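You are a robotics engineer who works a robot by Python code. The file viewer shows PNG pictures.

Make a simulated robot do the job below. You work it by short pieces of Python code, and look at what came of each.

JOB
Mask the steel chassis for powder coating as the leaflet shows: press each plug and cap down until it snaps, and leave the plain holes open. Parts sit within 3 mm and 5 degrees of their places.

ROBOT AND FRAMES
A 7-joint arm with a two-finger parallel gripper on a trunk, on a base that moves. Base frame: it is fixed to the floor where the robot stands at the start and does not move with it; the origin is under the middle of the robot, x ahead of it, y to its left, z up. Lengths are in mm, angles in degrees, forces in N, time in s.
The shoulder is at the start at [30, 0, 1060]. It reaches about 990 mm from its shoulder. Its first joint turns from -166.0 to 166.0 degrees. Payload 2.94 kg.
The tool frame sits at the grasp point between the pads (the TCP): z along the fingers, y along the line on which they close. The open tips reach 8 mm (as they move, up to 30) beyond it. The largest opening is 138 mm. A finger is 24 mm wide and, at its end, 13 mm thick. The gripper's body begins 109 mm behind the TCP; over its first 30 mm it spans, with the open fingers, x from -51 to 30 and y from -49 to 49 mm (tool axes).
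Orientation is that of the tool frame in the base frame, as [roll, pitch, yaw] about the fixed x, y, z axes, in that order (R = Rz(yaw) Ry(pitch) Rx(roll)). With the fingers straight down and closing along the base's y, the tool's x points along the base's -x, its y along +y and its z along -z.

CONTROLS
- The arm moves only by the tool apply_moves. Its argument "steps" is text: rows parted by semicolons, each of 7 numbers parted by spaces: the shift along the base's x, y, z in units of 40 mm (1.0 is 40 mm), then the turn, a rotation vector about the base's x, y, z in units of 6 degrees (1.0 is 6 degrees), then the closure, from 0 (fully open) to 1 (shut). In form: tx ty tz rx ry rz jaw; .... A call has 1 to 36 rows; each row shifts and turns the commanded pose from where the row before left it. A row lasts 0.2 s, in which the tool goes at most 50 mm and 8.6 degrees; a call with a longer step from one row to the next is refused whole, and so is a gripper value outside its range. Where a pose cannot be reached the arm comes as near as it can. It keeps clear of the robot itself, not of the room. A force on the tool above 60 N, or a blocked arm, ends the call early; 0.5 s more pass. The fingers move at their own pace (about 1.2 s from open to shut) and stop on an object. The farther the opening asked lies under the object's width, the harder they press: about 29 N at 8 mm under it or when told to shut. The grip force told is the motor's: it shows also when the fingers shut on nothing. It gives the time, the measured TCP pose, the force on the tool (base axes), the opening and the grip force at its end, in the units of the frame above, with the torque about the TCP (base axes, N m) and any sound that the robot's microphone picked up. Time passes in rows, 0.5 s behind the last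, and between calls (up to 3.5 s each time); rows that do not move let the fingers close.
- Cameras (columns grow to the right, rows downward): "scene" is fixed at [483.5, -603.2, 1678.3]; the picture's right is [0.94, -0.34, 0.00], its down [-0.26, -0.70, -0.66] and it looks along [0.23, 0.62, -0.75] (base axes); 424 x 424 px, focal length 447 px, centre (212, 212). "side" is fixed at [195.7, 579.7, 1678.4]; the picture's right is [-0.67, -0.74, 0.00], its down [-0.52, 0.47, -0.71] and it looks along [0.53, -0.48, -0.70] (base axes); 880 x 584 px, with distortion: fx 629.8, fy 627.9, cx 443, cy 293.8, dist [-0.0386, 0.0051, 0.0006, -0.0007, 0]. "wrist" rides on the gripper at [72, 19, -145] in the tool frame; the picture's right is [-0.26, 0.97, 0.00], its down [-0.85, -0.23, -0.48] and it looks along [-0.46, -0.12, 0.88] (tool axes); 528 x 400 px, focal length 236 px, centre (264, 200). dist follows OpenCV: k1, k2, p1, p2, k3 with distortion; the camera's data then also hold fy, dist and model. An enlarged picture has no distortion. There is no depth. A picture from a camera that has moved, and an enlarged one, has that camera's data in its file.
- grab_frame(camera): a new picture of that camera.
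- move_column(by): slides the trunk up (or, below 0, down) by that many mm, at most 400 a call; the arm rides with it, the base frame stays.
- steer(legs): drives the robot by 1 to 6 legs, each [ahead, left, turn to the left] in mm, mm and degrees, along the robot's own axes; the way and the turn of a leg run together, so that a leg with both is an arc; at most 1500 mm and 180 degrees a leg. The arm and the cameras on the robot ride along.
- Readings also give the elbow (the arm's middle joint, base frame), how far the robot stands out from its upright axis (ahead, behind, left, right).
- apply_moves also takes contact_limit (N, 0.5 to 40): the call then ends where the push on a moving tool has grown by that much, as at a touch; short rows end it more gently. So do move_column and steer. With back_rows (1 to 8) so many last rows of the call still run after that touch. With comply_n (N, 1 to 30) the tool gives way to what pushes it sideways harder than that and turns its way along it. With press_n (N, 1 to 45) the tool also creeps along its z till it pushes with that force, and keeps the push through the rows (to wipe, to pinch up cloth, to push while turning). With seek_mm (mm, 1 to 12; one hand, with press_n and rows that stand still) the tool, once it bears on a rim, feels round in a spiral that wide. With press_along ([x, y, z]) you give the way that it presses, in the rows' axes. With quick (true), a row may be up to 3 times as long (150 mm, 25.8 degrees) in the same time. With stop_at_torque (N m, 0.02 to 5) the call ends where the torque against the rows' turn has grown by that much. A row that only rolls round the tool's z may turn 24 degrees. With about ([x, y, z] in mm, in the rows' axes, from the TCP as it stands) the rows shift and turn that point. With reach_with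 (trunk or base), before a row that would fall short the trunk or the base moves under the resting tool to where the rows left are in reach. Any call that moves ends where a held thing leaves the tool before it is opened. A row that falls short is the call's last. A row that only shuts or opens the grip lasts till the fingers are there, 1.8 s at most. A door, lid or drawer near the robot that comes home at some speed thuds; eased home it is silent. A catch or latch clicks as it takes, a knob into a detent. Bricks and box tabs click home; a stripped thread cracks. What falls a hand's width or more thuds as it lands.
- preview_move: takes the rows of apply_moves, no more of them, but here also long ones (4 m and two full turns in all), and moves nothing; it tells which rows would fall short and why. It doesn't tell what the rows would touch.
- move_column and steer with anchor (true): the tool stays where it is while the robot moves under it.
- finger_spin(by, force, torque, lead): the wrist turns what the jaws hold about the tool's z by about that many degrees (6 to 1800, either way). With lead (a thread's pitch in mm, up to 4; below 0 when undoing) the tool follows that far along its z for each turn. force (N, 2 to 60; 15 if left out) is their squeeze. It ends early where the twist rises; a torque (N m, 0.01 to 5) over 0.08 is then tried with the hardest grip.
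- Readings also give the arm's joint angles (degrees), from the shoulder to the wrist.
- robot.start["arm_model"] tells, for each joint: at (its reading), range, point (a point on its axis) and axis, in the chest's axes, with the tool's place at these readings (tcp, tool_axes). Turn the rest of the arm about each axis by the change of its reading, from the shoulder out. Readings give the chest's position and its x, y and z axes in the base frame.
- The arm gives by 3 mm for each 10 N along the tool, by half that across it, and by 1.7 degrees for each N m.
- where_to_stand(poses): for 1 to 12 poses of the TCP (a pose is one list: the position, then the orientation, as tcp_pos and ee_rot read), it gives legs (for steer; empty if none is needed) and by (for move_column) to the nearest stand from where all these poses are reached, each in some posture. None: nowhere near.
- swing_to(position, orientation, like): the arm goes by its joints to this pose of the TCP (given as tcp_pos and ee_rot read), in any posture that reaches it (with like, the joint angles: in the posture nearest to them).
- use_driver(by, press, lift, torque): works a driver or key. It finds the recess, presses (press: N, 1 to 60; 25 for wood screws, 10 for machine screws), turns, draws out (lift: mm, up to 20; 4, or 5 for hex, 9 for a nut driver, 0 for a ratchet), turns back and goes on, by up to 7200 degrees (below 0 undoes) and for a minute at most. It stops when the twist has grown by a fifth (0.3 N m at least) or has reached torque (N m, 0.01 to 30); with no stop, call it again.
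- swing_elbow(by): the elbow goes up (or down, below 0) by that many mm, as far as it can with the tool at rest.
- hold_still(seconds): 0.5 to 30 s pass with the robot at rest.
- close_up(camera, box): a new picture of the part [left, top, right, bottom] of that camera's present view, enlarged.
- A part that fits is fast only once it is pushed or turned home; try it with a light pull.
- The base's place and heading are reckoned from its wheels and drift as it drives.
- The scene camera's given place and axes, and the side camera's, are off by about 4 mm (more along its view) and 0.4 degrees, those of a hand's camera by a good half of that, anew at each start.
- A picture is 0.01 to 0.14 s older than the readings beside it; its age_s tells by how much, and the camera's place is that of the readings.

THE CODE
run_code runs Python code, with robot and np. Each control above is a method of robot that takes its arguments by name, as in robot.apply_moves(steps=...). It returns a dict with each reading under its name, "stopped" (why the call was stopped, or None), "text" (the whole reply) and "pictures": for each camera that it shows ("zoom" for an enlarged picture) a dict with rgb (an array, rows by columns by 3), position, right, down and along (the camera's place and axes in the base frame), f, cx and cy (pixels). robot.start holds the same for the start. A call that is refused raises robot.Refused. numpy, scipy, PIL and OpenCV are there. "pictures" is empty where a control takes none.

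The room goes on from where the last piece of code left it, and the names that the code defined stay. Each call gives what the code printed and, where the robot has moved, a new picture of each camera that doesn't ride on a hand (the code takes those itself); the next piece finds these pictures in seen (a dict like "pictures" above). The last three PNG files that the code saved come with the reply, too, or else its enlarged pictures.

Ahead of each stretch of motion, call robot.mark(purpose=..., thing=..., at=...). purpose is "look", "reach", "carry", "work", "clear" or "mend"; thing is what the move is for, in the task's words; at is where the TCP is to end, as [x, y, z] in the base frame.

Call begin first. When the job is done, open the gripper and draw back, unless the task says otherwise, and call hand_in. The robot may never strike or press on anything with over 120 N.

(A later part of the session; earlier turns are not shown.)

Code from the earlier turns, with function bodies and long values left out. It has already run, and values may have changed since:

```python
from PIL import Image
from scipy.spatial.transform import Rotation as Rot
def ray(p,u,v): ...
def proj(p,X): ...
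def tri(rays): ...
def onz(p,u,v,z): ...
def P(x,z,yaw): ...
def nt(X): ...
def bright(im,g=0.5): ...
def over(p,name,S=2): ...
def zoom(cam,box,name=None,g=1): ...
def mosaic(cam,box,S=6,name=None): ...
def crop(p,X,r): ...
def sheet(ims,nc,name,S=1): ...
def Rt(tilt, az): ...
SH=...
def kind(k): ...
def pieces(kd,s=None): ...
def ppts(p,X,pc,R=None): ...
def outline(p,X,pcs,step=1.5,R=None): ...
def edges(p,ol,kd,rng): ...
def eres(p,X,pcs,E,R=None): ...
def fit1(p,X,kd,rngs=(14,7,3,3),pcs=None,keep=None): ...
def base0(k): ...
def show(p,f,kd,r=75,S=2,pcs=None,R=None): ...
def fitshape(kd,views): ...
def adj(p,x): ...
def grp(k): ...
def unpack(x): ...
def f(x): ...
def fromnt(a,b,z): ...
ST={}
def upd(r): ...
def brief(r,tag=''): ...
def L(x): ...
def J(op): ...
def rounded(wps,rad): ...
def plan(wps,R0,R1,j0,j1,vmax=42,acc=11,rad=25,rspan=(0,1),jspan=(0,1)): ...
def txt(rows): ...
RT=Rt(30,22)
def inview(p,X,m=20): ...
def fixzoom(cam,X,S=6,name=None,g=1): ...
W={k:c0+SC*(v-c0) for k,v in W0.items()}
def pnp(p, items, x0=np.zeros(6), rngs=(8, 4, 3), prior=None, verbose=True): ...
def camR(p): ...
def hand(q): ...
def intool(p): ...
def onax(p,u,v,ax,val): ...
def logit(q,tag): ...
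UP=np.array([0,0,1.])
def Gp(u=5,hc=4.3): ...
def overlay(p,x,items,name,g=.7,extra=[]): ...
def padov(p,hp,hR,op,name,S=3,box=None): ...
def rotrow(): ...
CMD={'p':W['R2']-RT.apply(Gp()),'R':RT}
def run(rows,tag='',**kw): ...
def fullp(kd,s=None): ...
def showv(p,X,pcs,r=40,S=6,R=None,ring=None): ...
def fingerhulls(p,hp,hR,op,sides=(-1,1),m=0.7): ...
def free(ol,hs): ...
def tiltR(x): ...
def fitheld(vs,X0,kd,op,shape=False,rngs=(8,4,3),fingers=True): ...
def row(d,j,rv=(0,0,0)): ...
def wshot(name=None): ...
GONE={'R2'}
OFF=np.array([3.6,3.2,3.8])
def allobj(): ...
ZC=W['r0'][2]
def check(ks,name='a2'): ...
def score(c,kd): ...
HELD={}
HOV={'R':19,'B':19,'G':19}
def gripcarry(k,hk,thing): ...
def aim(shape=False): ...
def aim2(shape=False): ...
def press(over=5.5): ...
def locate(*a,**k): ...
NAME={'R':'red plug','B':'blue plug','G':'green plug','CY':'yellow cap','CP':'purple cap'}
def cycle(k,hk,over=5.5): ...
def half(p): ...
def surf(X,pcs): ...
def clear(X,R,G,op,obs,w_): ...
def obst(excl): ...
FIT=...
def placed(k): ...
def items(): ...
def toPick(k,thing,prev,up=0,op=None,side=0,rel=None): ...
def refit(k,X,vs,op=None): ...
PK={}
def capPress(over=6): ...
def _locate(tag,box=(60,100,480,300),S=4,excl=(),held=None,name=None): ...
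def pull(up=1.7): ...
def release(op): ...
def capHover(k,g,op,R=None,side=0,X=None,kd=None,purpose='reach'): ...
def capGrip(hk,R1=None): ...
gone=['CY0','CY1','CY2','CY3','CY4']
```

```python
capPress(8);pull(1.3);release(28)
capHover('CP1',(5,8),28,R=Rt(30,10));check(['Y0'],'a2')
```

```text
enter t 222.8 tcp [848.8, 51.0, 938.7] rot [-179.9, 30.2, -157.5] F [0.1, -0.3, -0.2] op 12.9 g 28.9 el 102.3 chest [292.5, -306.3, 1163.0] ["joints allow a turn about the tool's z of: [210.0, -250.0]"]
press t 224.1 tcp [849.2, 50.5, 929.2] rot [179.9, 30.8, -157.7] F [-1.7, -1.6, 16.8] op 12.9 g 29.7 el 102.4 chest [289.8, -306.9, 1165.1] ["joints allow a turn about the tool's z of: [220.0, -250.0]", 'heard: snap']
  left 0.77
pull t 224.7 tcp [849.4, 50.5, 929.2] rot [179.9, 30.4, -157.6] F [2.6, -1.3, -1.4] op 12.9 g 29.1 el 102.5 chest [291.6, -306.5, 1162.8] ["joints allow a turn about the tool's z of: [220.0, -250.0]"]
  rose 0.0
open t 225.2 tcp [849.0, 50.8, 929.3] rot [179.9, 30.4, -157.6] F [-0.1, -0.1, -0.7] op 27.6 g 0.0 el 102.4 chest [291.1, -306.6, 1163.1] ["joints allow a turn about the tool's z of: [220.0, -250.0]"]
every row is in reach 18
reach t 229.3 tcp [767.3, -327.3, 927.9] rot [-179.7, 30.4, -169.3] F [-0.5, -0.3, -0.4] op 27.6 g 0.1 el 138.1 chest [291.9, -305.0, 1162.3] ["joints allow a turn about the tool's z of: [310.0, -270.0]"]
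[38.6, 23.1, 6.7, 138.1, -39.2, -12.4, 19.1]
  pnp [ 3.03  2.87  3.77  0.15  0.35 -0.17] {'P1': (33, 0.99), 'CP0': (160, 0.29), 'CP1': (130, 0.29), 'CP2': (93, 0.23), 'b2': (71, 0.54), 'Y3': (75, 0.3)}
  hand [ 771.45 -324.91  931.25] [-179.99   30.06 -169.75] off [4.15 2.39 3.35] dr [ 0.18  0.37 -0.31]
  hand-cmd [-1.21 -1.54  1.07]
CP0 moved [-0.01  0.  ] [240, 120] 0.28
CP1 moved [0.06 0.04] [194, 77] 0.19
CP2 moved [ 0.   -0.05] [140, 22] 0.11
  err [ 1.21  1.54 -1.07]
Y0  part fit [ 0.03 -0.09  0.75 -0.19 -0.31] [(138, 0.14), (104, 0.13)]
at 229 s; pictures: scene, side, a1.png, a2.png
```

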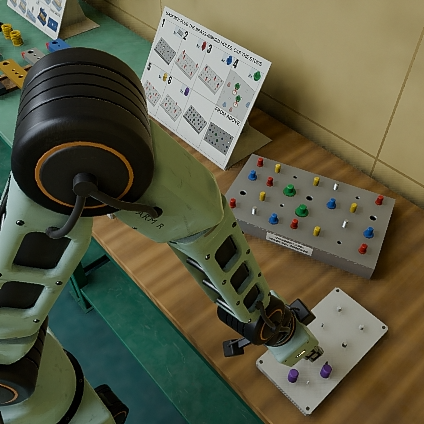

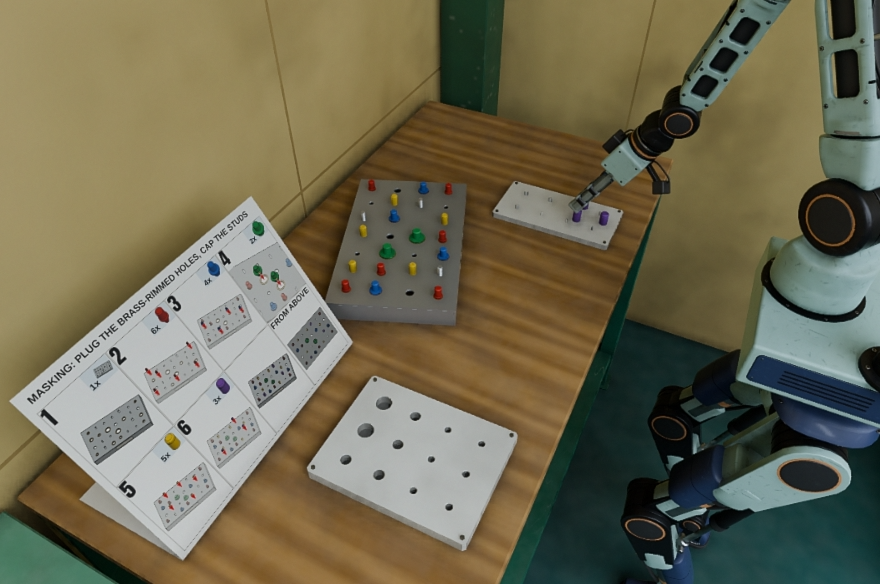

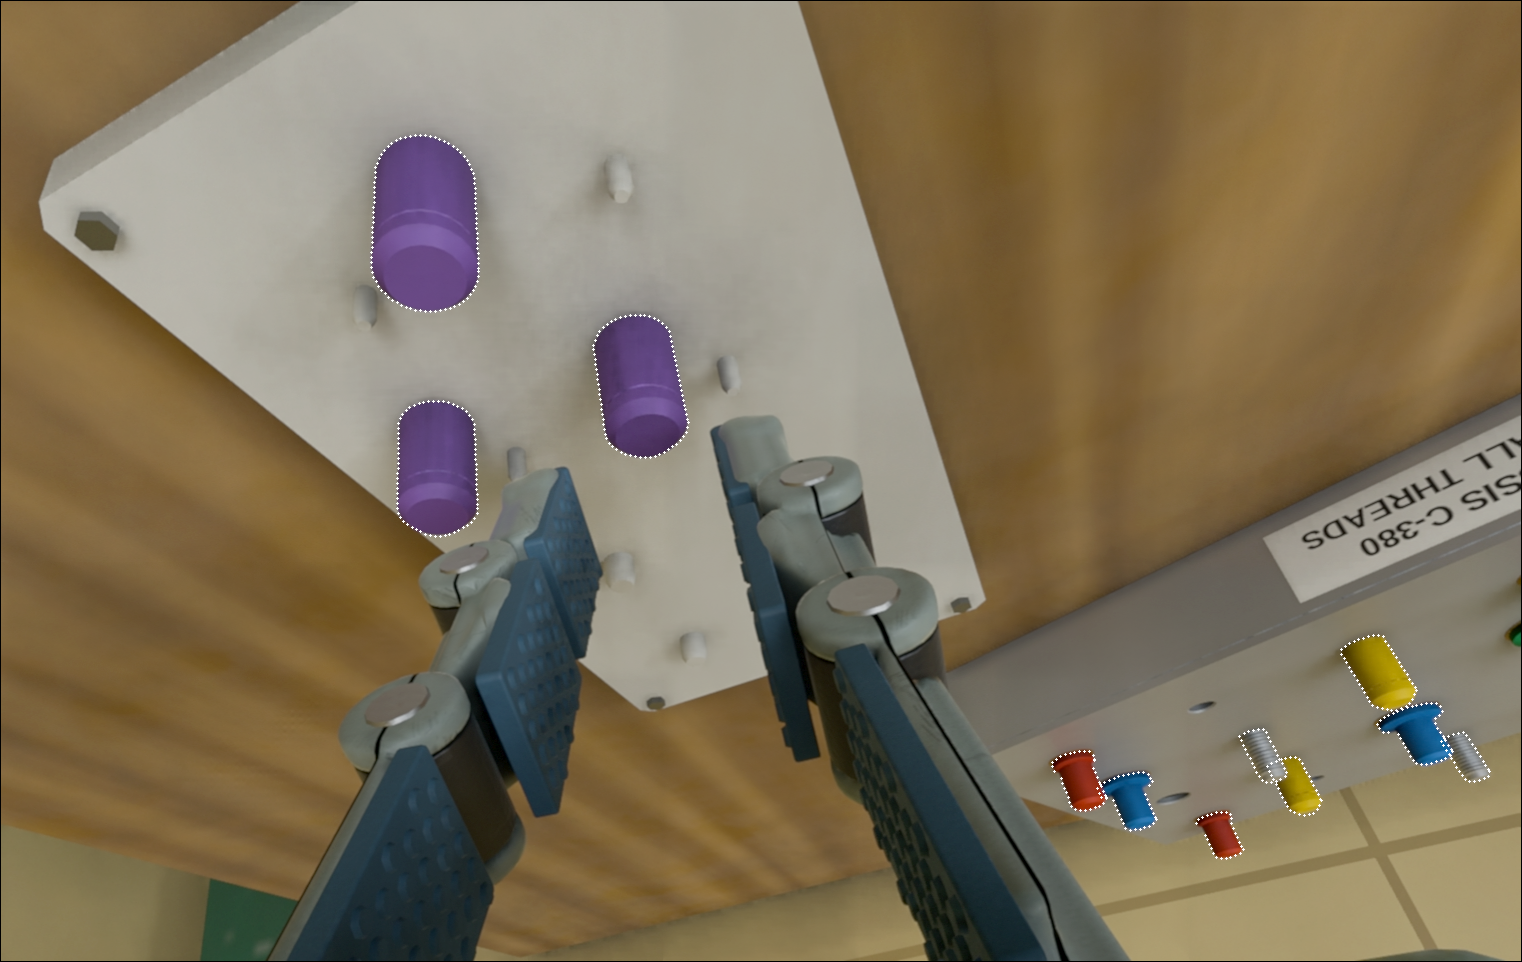

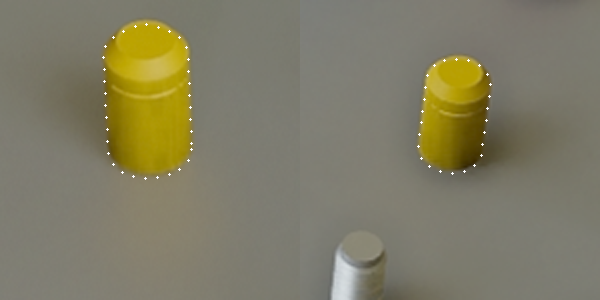

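```python
FIT['Y0']=[.03,-.09,.75,-.19,-.31]
capGrip('P1')
```

```text
down t 231.1 tcp [769.9, -327.0, 900.6] rot [-179.7, 30.4, -169.3] F [-0.1, 0.5, -0.2] op 27.6 g 0.1 el 137.5 chest [292.0, -305.0, 1162.3] ["joints allow a turn about the tool's z of: [310.0, -270.0]"]
  pnp [ 1.56  2.86  4.14 -0.01  0.29 -0.32] {'CP0': (179, 0.23), 'CP1': (143, 0.33), 'CP2': (48, 0.33)}
  hand [ 773.66 -323.03  905.21] [-179.71   30.07 -169.72] off [3.76 3.97 4.61] dr [-0.05  0.33 -0.41]
  hand-cmd [ 0.56 -0.24 -0.14]
CP1 moved [0.03 0.04] [212] 0.18
  err [-1.05 -0.16  0.56]
grip t 231.8 tcp [769.8, -326.2, 900.7] rot [-179.7, 30.4, -169.3] F [0.3, -0.9, 0.4] op 17.3 g 28.9 el 137.6 chest [292.0, -304.9, 1162.3] ['mean force: [0.3, 0.12, 0.07]', "joints allow a turn about the tool's z of: [310.0, -270.0]"]
every row is in reach 20
carry t 236.3 tcp [1036.5, 22.8, 953.6] rot [-179.8, 30.1, -157.5] F [0.3, 1.1, 0.5] op 17.3 g 28.3 el 60.2 chest [292.0, -304.9, 1162.2] ["joints allow a turn about the tool's z of: [190.0, -210.0]"]
[11.7, 61.2, 29.0, 60.2, -41.5, 36.3, 24.5]
  pnp [ 2.49  3.03  1.96 -0.01  0.04 -0.24] {'P1': (34, 0.38), 'P2': (90, 1.09), 'r5': (64, 0.45), 'b3': (46, 0.29), 'b2': (118, 0.9), 'Y4': (88, 0.55), 'Y2': (90, 0.4)}
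  hand [1040.81   25.92  957.38] [-179.8    30.1  -157.69] off [4.31 3.12 3.78] dr [-0.   -0.   -0.19]
  hand-cmd [ 0.    1.22 -0.67]
  part fit [ 0.6   0.01  1.3   0.89 -2.43] [(191, 0.26), (43, 0.26), (62, 0.2)]
  part-hole [ 0.6   1.29 25.64]
at 236 s; pictures: scene, side, a3.png, a2.png
```

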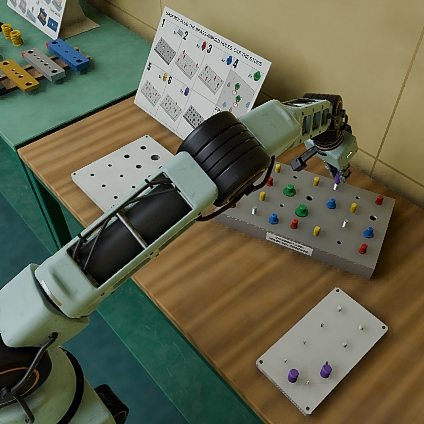

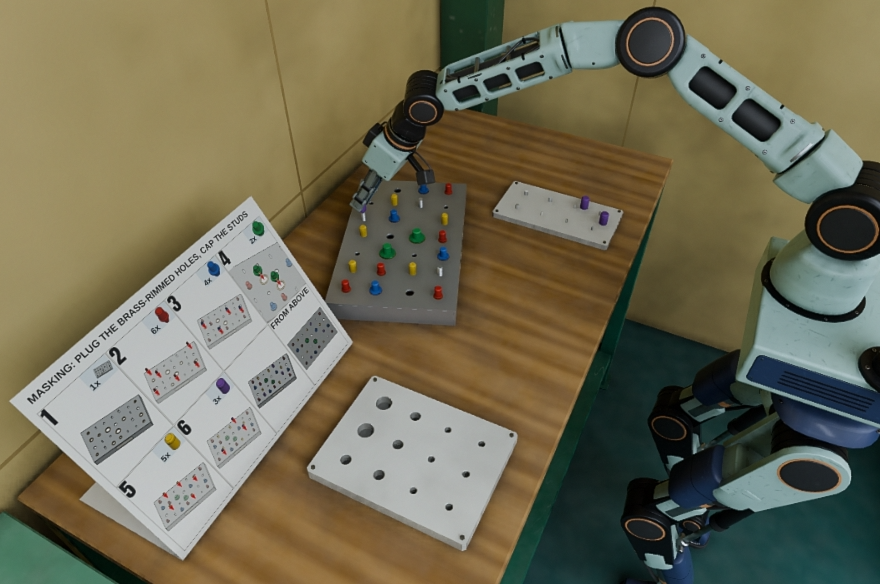

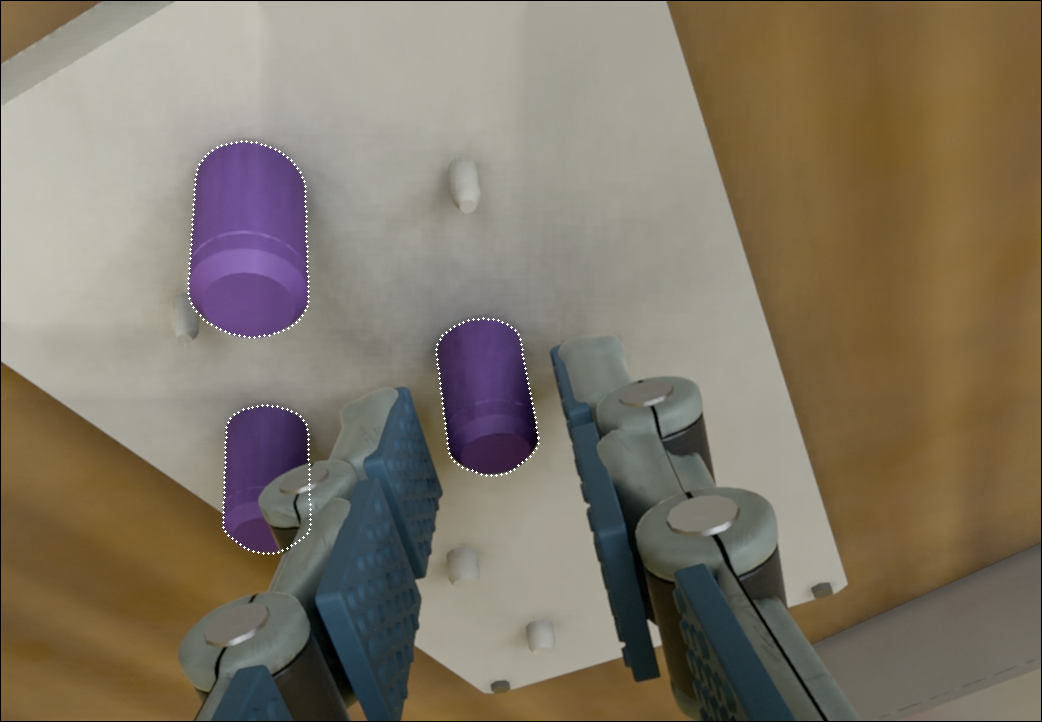

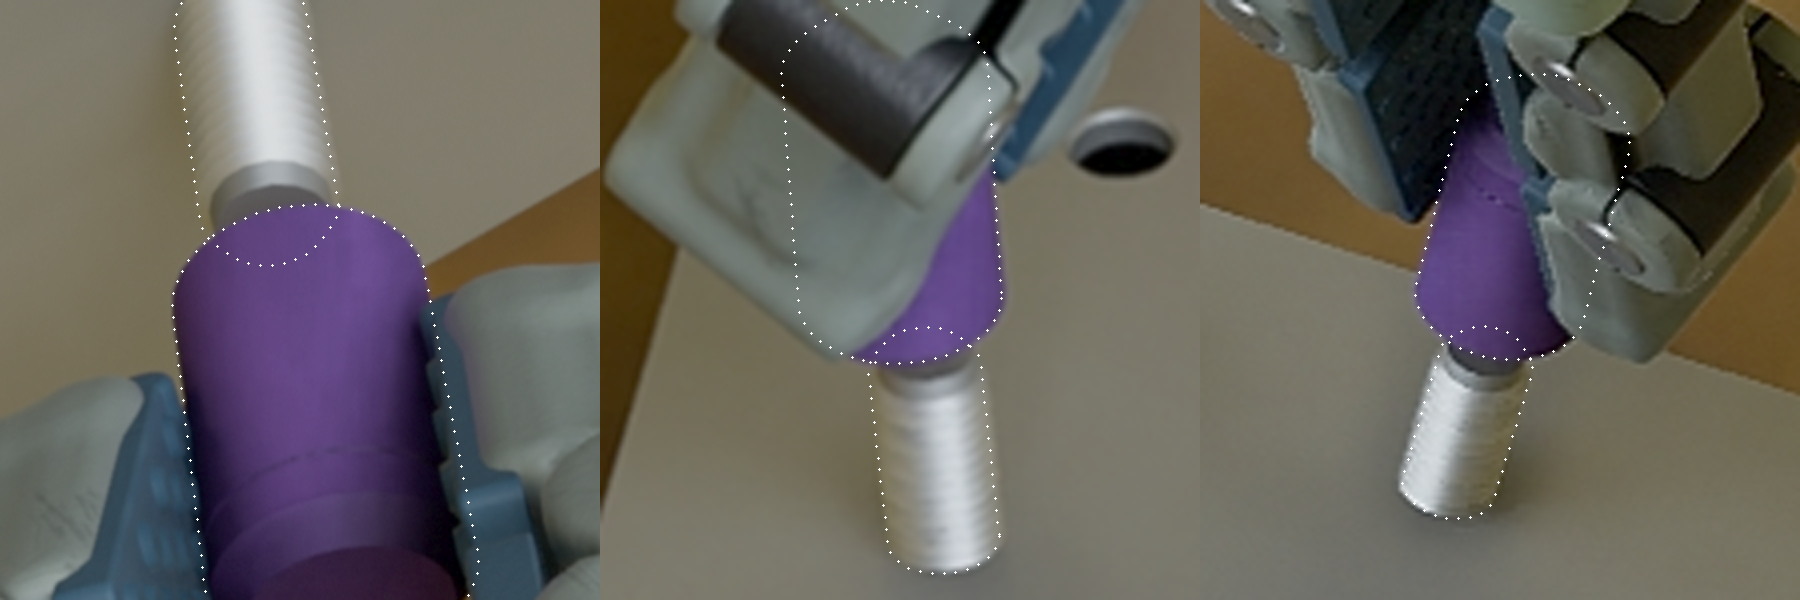

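```python
capPress(9);pull(2.0);release(28)
RT=Rt(20,22);a20=np.radians(20);dn=np.array([np.sin(a20),0,np.cos(a20)]);fw=np.array([-np.cos(a20),0,np.sin(a20)])
print(clear(W['CP2'],Rt(20,10),Gp(7,9),28,obst(GONE|{'CP2'}),17),clear(W['CP0'],Rt(20,10),Gp(7,9),28,obst(GONE|{'CP2','CP0'}),17))
capHover('CP2',(7,9),28,R=Rt(20,10));check(['P1'],'a2')
```

```text
enter t 237.7 tcp [1036.8, 22.0, 946.3] rot [179.9, 30.3, -157.6] F [-1.1, -0.5, 1.1] op 17.3 g 29.1 el 61.0 chest [291.8, -304.9, 1162.2] ["joints allow a turn about the tool's z of: [190.0, -210.0]", "stopped in row 3: the force on the tool changed by as much as was asked; the commanded pose now lies on the row's line, as far along as the tool got"]
Traceback (most recent call last):
  File "code62", line 1, in <module>
    capPress(9);pull(2.0);release(28)
    ~~~~~~~~^^^
  File "code48", line 9, in capPress
    assert not r['stopped'] and r['ft_force'][2]<5,'not entered'
           ^^^^^^^^^^^^^^^^^^^^^^^^^^^^^^^^^^^^^^^
AssertionError: not entered
at 238 s; pictures: scene, side
```

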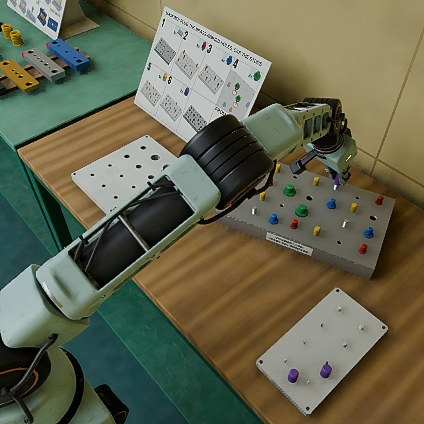

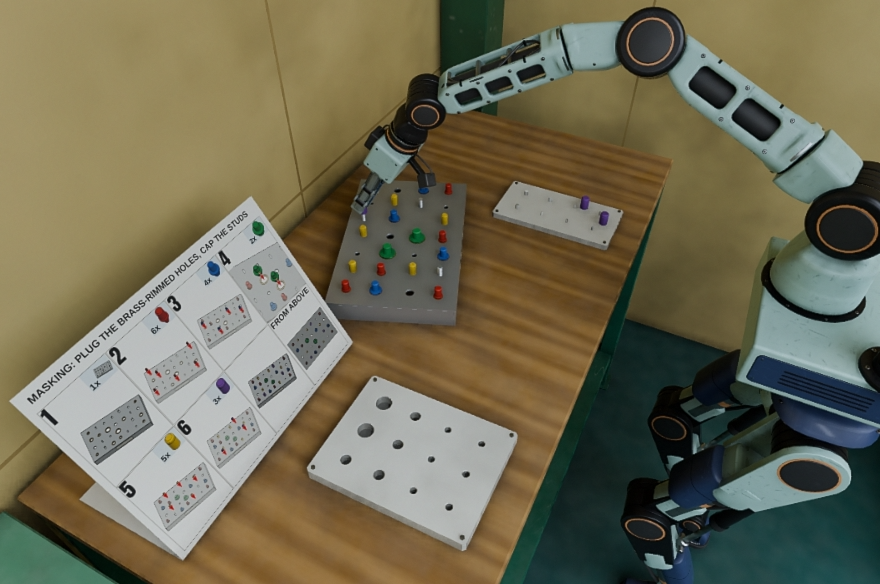

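```python
HELD['G']=ST['hR'].T@(HELD['X']-ST['hp']);aim();CMD['p']=ST['hp'].copy()
```

```text
pnp [ 3.92  2.52  3.05 -0.03 -0.   -0.25] {'P1': (33, 0.45), 'P2': (95, 1.19), 'r5': (65, 0.45), 'b3': (43, 0.33), 'b2': (121, 0.76), 'Y4': (90, 0.44), 'Y2': (92, 0.34)}
  hand [1040.32   24.21  951.26] [ 179.98   30.42 -157.87] off [3.52 2.21 4.96] dr [-0.02 -0.14 -0.31]
  hand-cmd [0.03 0.05 5.6 ]
  part fit [ 0.11 -0.   -0.11  0.8  -2.33] [(191, 0.32), (42, 0.25), (61, 0.25)]
  part-hole [ 0.37 -0.22 19.44]
at 238 s; pictures: a1.png, a2.png
```

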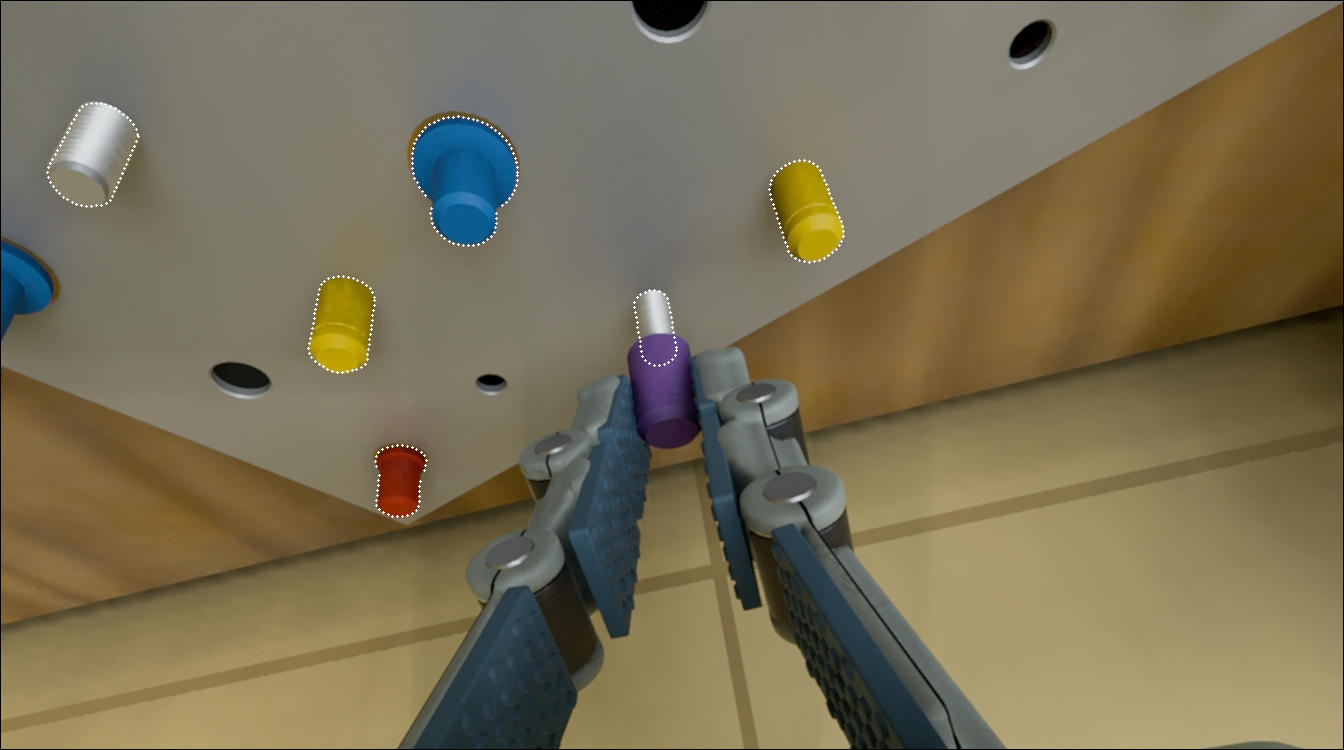

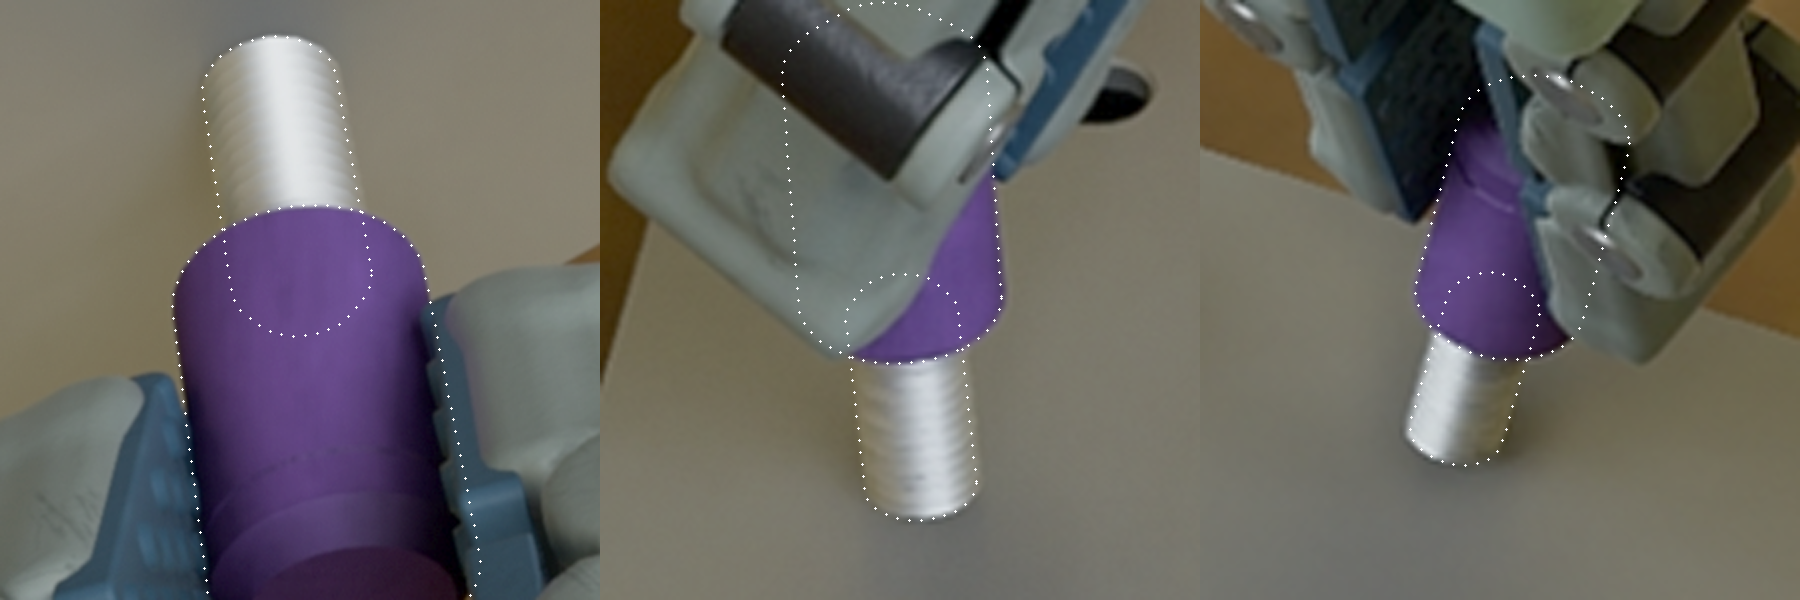

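```python
def enter(lift=-2,extra=np.zeros(3),lim=7):
    Xh,Rh,hk=HELD['X'],HELD['R'],HELD['hk'];e=Xh-W[hk];h=e[2]
    assert np.linalg.norm(e[:2])<3 and Rh[2,2]>np.cos(np.radians(4.5))
    rv=-Rot.from_matrix(Rh).as_rotvec(degrees=True)*0.85
    if np.linalg.norm(rv)<1: rv=rv*0
    dR=Rot.from_rotvec(rv,degrees=True);v=Xh-(ST['hp']+ST['hR']@[2.6,.4,0])
    d0=np.r_[-e[:2],lift]-(dR.apply(v)-v)+extra
    robot.mark(purpose='work',thing=HELD['thing'],at=L(ST['p']-e))
    dz=-(dR.apply(v)-v)[2];HELD['z0']=ST['p'][2]-h+dz;HELD['c0']=CMD['p'][2]-h+dz
    h1=SH[kind(hk)][1]-6;d=h+lift-h1;HELD['h1']=h1
    r=run([row(d0,1,rv),row([0,0,-1.5],1)]+[row([0,0,-(d-1.5)/2],1)]*2,'enter',contact_limit=lim);CMD['R']=dR*CMD['R']
    print('  left',round(ST['p'][2]-HELD['z0'],2))
    assert not r['stopped'] and r['ft_force'][2]<5,'not entered'
def home(over):
    rest=HELD['h1']+over-2.5;m=int(np.ceil(rest/4.9))
    r=run([row([0,0,-rest/m],1)]*m+[row([0,0,-2.5],1)],'press',contact_limit=30)
    for i in range(4):
        left=ST['p'][2]-HELD['z0'];print('  left',round(left,2))
        if 'snap' in r['text'] or r['stopped'] or left>7 or r['ft_force'][2]>26: break
        r=run([row([0,0,-3],1)],'more',contact_limit=20)
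    assert 'snap' in r['text'] and not r['stopped'],'no snap'
enter(lift=0.3,extra=np.array([-0.15,-0.05,0]));home(9);pull(2.0)
m=wshot();Image.fromarray(bright(m['rgb'],.7)).resize((1060,804)).save('a1.png')
```

```text
enter t 238.9 tcp [1036.8, 22.6, 941.2] rot [-179.9, 28.3, -157.6] F [-1.0, 0.8, 0.3] op 17.3 g 28.8 el 57.2 chest [292.0, -304.9, 1162.2] ["joints allow a turn about the tool's z of: [190.0, -200.0]"]
  left 14.04
press t 240.4 tcp [1036.8, 23.1, 928.8] rot [-179.9, 29.0, -157.4] F [-5.0, -1.1, 13.7] op 17.3 g 28.7 el 57.6 chest [289.9, -306.9, 1162.9] ["joints allow a turn about the tool's z of: [190.0, -200.0]", 'heard: snap']
  left 1.64
pull t 241.1 tcp [1037.0, 23.2, 928.9] rot [-179.9, 28.2, -157.5] F [-1.1, 0.7, -0.5] op 17.3 g 29.1 el 57.5 chest [291.5, -307.0, 1162.9] ["joints allow a turn about the tool's z of: [190.0, -200.0]"]
pull t 241.4 tcp [1037.1, 23.2, 928.9] rot [180.0, 28.2, -157.6] F [-1.8, 0.6, -1.9] op 17.3 g 28.9 el 57.3 chest [291.5, -307.0, 1163.1] ["joints allow a turn about the tool's z of: [190.0, -200.0]"]
  rose 0.1
at 241 s; pictures: scene, side, a1.png
```

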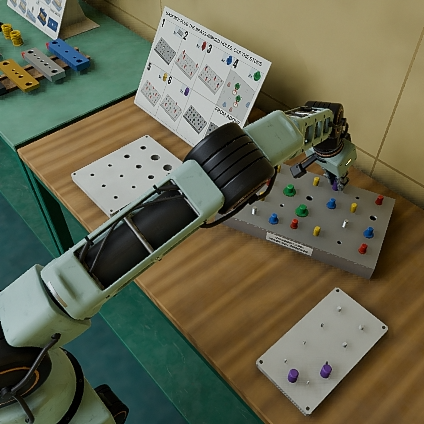

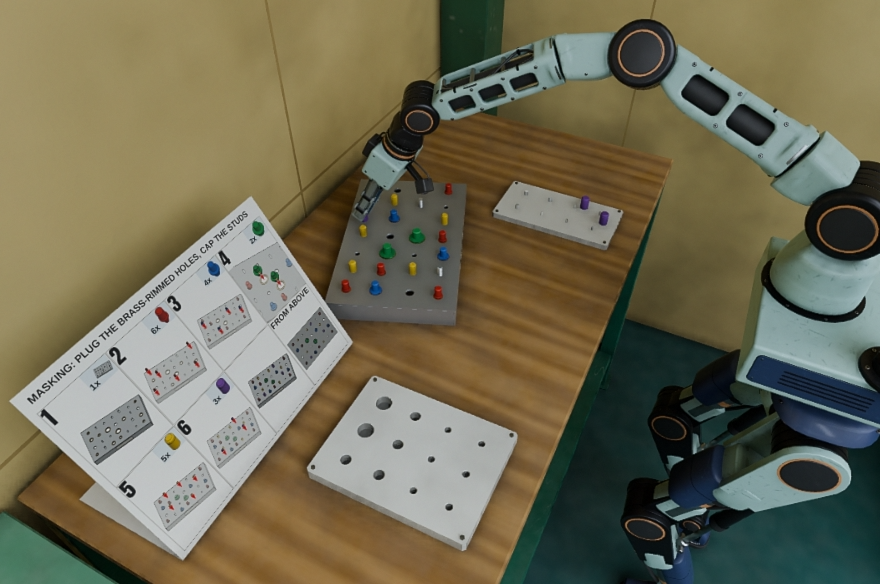

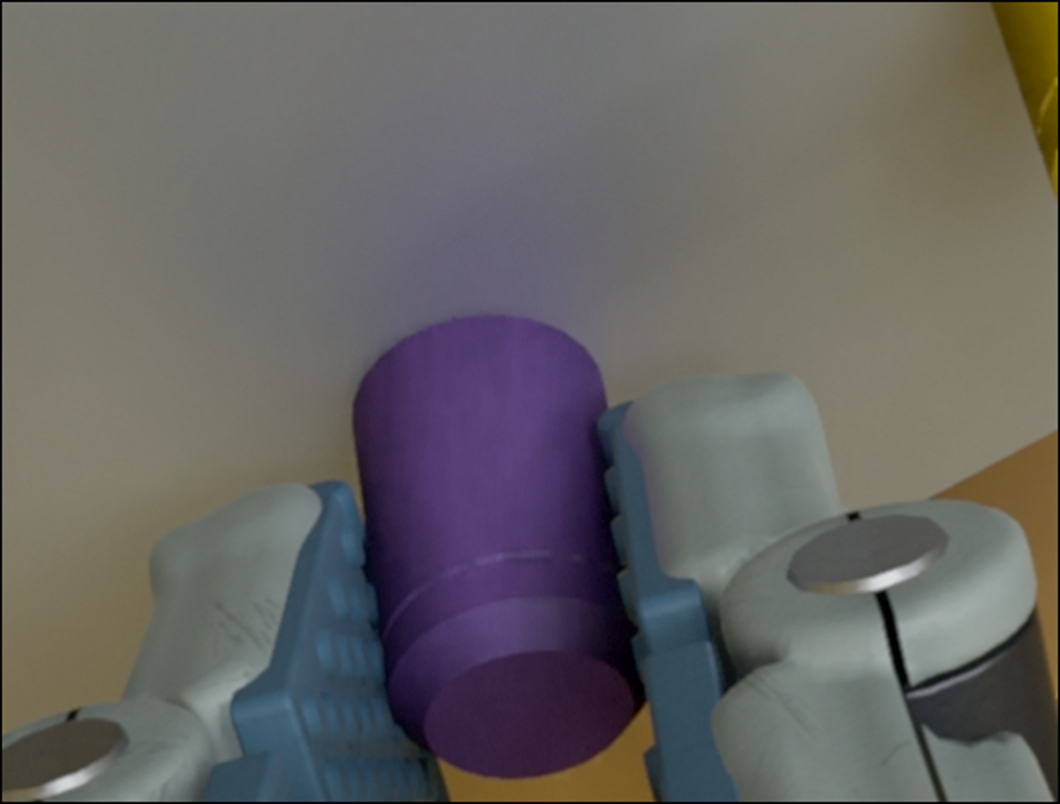

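```python
release(28)
RT=Rt(20,22);a20=np.radians(20);dn=np.array([np.sin(a20),0,np.cos(a20)]);fw=np.array([-np.cos(a20),0,np.sin(a20)])
print(clear(W['CP2'],Rt(20,10),Gp(7,9),28,obst(GONE|{'CP2'}),17),clear(W['CP0'],Rt(20,10),Gp(7,9),28,obst(GONE|{'CP2','CP0'}),17))
capHover('CP2',(7,9),28,R=Rt(20,10));check(['P1'],'a2')
```

```text
open t 242.3 tcp [1037.2, 21.7, 929.8] rot [179.9, 28.2, -157.6] F [0.0, 0.4, 0.1] op 27.9 g 0.1 el 57.0 chest [291.5, -307.1, 1163.2] ["joints allow a turn about the tool's z of: [190.0, -200.0]"]
(7.5, 'peg6') (6.3, 'peg5')
every row is in reach 20
reach t 246.6 tcp [790.4, -372.7, 925.4] rot [-179.8, 20.2, -169.3] F [0.6, -0.2, -0.2] op 27.9 g 0.1 el 124.8 chest [291.6, -307.2, 1162.9] ["joints allow a turn about the tool's z of: [260.0, -210.0]"]
[64.3, 30.4, 32.6, 124.8, -35.1, 12.5, 7.0]
  pnp [ 3.53  2.26  3.15 -0.07  0.59 -0.17] {'CP0': (151, 0.16), 'CP2': (123, 0.27)}
  hand [ 793.43 -369.82  928.78] [-179.96   19.65 -169.64] off [3.03 2.88 3.38] dr [ 0.05  0.57 -0.28]
  hand-cmd [ 0.59 -0.5  -1.21]
CP0 moved [-0.01  0.01] [227, 120] 0.17
CP2 moved [ 0.03 -0.01] [185, 76] 0.22
  err [-0.59  0.5   1.21]
P1  part fit [-0.34  0.02  0.62 -0.25 -0.01] [(163, 0.11), (132, 0.1)]
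at 247 s; pictures: scene, side, a1.png, a2.png
```

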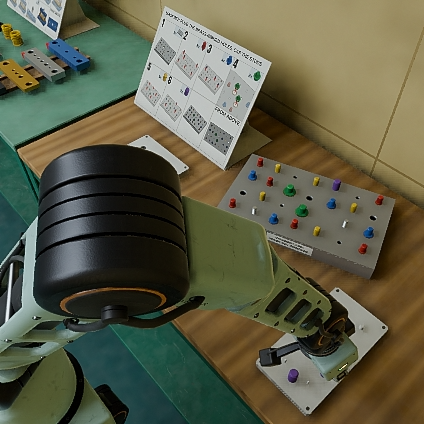

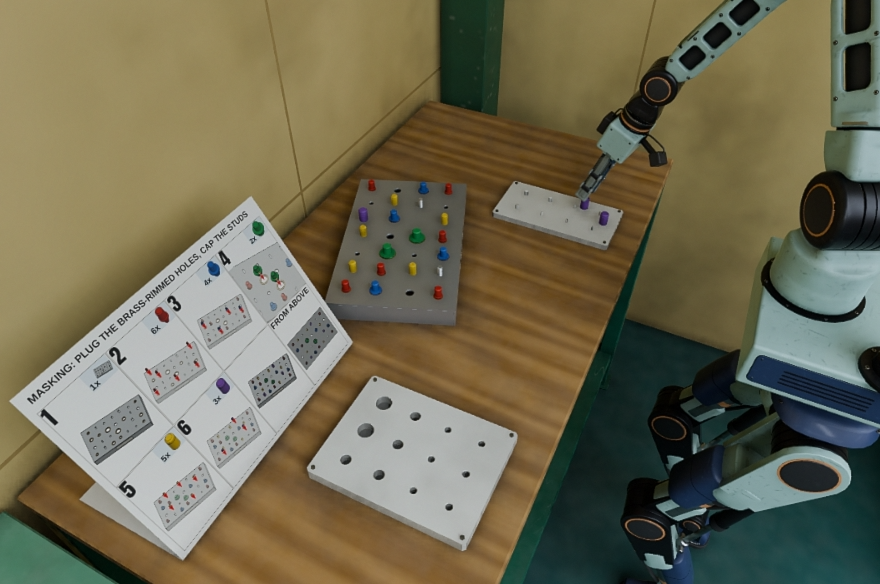

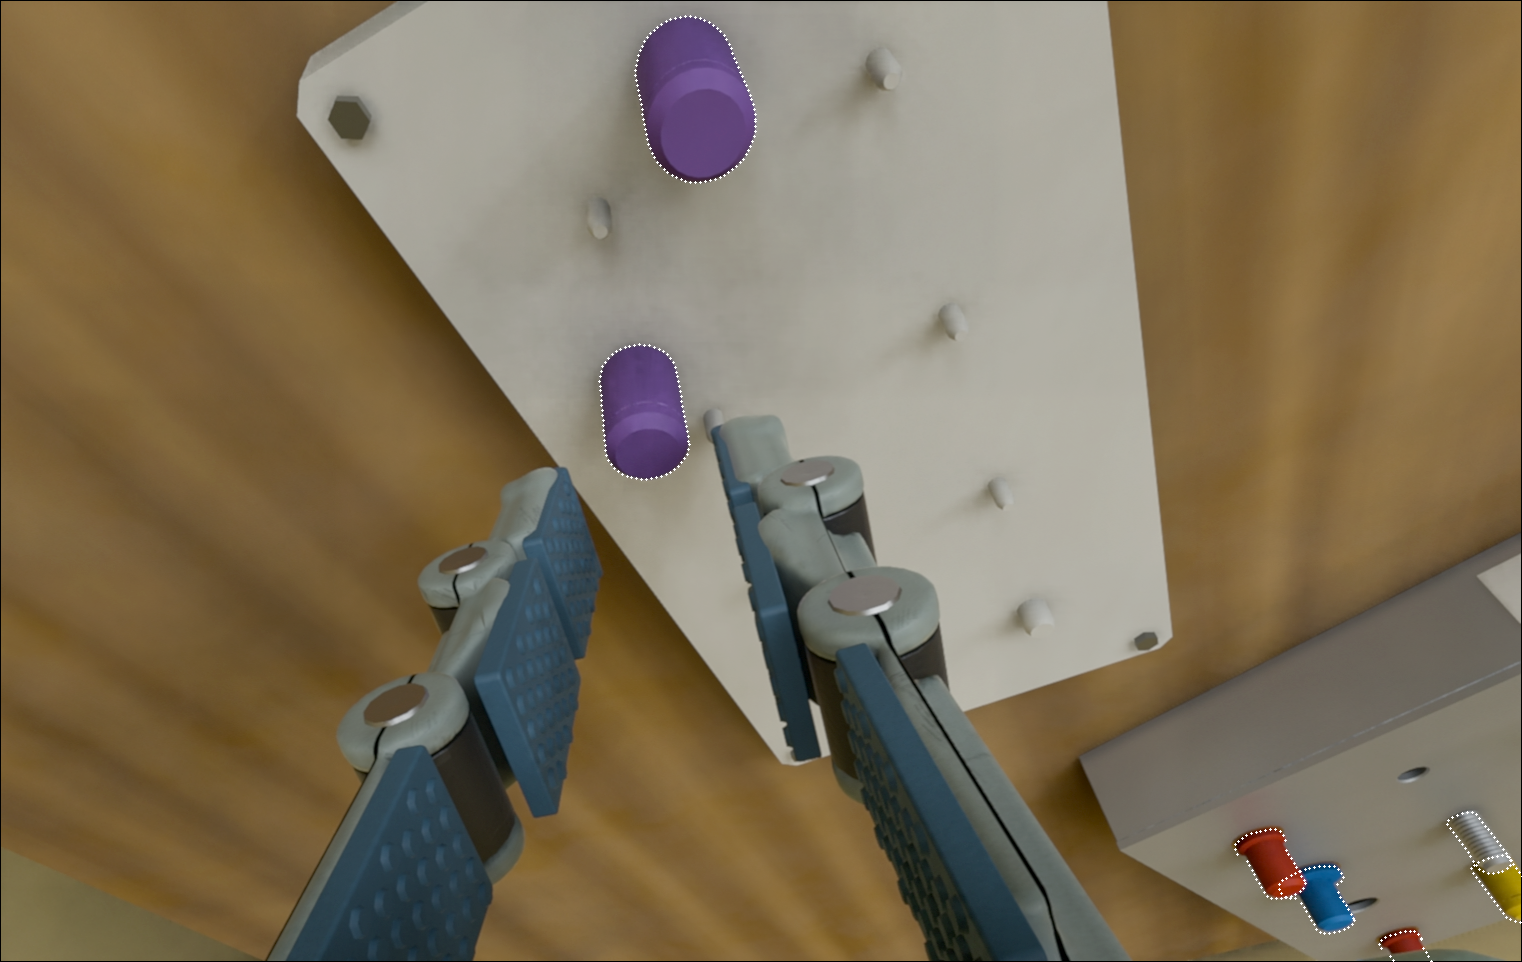

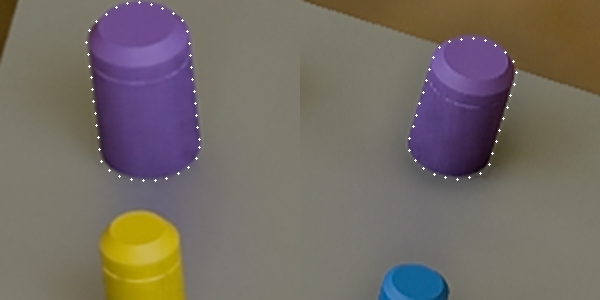

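```python
FIT['P1']=[-.34,.02,.62,-.25,0];HOV['CP']=25.5
capGrip('P2',Rt(20,10))
```

```text
down t 248.2 tcp [788.9, -372.0, 903.3] rot [-179.8, 20.2, -169.3] F [0.1, 0.7, -0.2] op 27.9 g 0.1 el 125.1 chest [291.5, -307.1, 1162.9] ["joints allow a turn about the tool's z of: [260.0, -210.0]"]
  pnp [ 4.53  3.59  3.68 -0.1   0.43 -0.16] {'CP0': (140, 0.2), 'CP2': (134, 0.3)}
  hand [ 792.35 -369.18  907.03] [-179.81   19.64 -169.65] off [3.45 2.82 3.73] dr [-0.09  0.55 -0.34]
  hand-cmd [-0.49 -0.11 -0.05]
CP2 moved [ 0.07 -0.01] [201] 0.16
  err [ 0.79  0.   -0.43]
grip t 249.0 tcp [788.7, -372.0, 903.3] rot [-179.8, 20.2, -169.3] F [-0.6, -0.5, 0.5] op 16.7 g 28.9 el 125.1 chest [291.5, -307.1, 1162.9] ['mean force: [-0.2, 0.18, 0.37]', "joints allow a turn about the tool's z of: [260.0, -210.0]"]
every row is in reach 17
carry t 252.9 tcp [995.6, -89.7, 955.5] rot [-179.8, 20.2, -169.3] F [-0.4, 0.1, 0.9] op 16.7 g 28.7 el 71.7 chest [291.4, -307.2, 1163.3] ["joints allow a turn about the tool's z of: [190.0, -210.0]"]
[20.9, 53.7, 29.5, 71.7, -38.5, 43.3, 30.2]
  pnp [ 3.02  2.38  3.48 -0.03  0.22 -0.2 ] {'P2': (34, 0.36), 'r4': (75, 0.55), 'b2': (86, 0.56), 'g1': (69, 0.79), 'Y2': (81, 0.29), 'Y3': (65, 0.3), 'P1': (87, 0.26)}
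  hand [1000.05  -88.56  959.56] [-179.84   19.9  -169.7 ] off [4.45 1.14 4.06] dr [-0.02  0.3  -0.39]
  hand-cmd [ 0.86 -0.49 -0.81]
  part fit [-0.23 -0.09  0.72  0.6  -0.31] [(169, 0.29), (57, 0.14), (62, 0.2)]
  part-hole [ 0.81 -0.54 25.43]
at 253 s; pictures: scene, side, a3.png, a2.png
```

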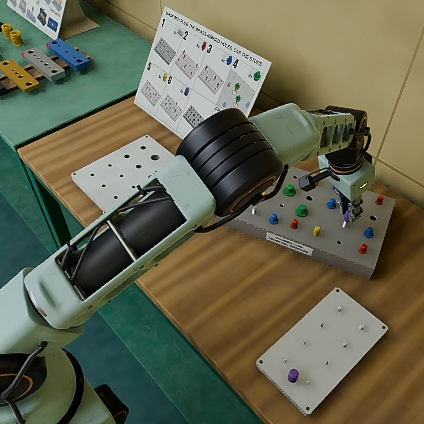

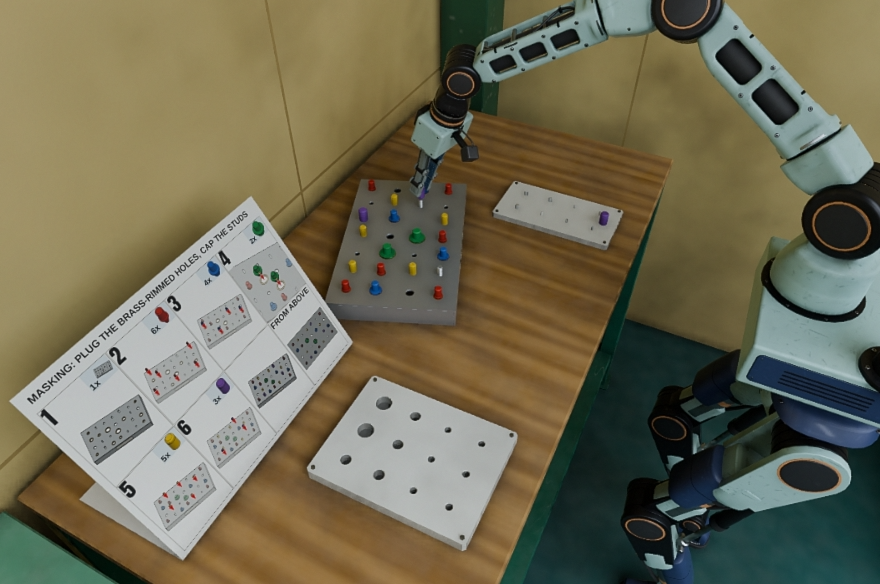

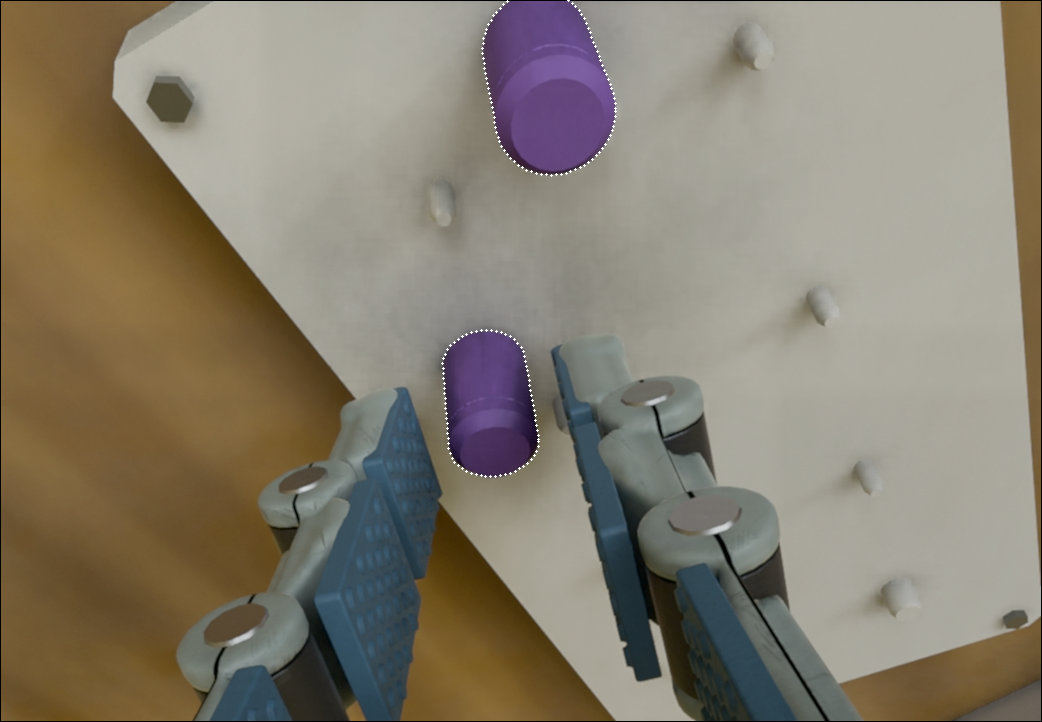

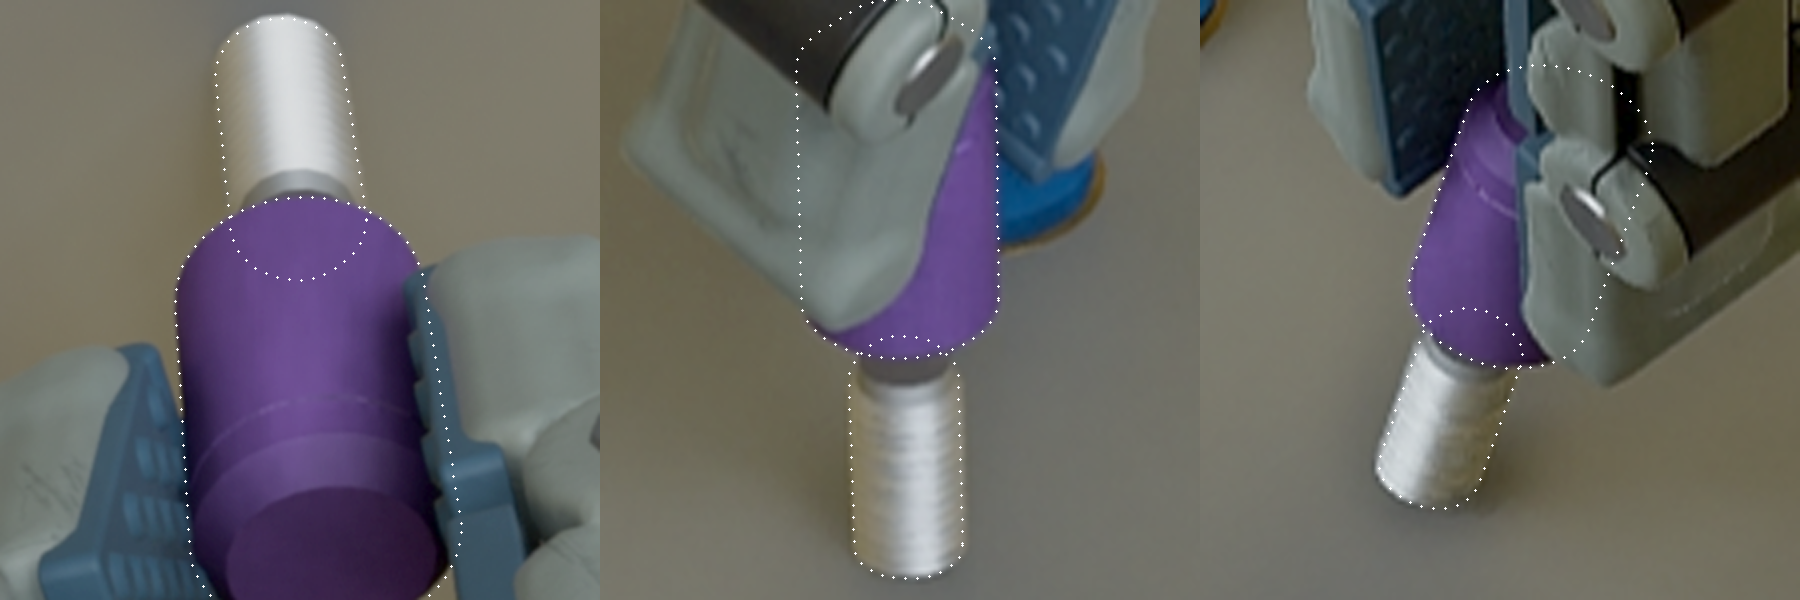

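```python
enter(lift=-1.5,extra=np.array([-0.2,0,0]));home(9);pull(2.4);release(28)
capHover('CP0',(7,9),28,R=Rt(20,10));check(['P2'],'a2')
```

```text
enter t 254.1 tcp [995.7, -89.5, 945.4] rot [-179.8, 20.2, -169.3] F [-0.3, 0.4, -0.2] op 16.7 g 28.6 el 72.2 chest [291.5, -307.1, 1163.3] ["joints allow a turn about the tool's z of: [190.0, -210.0]"]
  left 15.33
press t 255.6 tcp [995.2, -90.4, 930.9] rot [-179.8, 20.6, -169.5] F [-2.1, -2.3, 14.4] op 16.7 g 29.1 el 72.5 chest [290.1, -307.3, 1164.8] ["joints allow a turn about the tool's z of: [190.0, -220.0]", 'heard: snap']
  left 0.83
pull t 256.2 tcp [995.4, -90.4, 931.0] rot [-179.8, 20.2, -169.5] F [0.9, 0.8, -2.2] op 16.7 g 28.8 el 72.6 chest [292.0, -306.8, 1162.0] ["joints allow a turn about the tool's z of: [190.0, -210.0]"]
  rose 0.1
open t 257.2 tcp [994.4, -89.9, 932.0] rot [-179.8, 20.1, -169.5] F [0.3, 0.0, -0.8] op 27.2 g 0.1 el 72.3 chest [291.5, -306.9, 1162.4] ["joints allow a turn about the tool's z of: [190.0, -210.0]"]
every row is in reach 18
reach t 261.1 tcp [728.1, -358.4, 927.2] rot [-179.9, 20.2, -169.5] F [0.0, 0.1, -0.1] op 27.2 g 0.2 el 136.6 chest [293.0, -307.0, 1162.4] ["joints allow a turn about the tool's z of: [270.0, -220.0]"]
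[65.7, 23.0, 32.2, 136.6, -33.1, 6.3, 6.4]
  pnp [ 2.98  4.14  5.95 -0.11  0.23 -0.31] {'CP0': (121, 0.19), 'Y3': (36, 0.15)}
  hand [ 730.54 -355.69  931.86] [-179.89   19.82 -169.71] off [2.44 2.71 4.66] dr [-0.07  0.37 -0.21]
  hand-cmd [-1.65  0.54  1.87]
CP0 moved [0.01 0.  ] [182, 80] 0.18
  err [ 1.65 -0.54 -1.87]
P2  part fit [-0.22  0.06  0.58  0.1  -0.2 ] [(160, 0.14), (141, 0.13)]
at 261 s; pictures: scene, side, a1.png, a2.png
```

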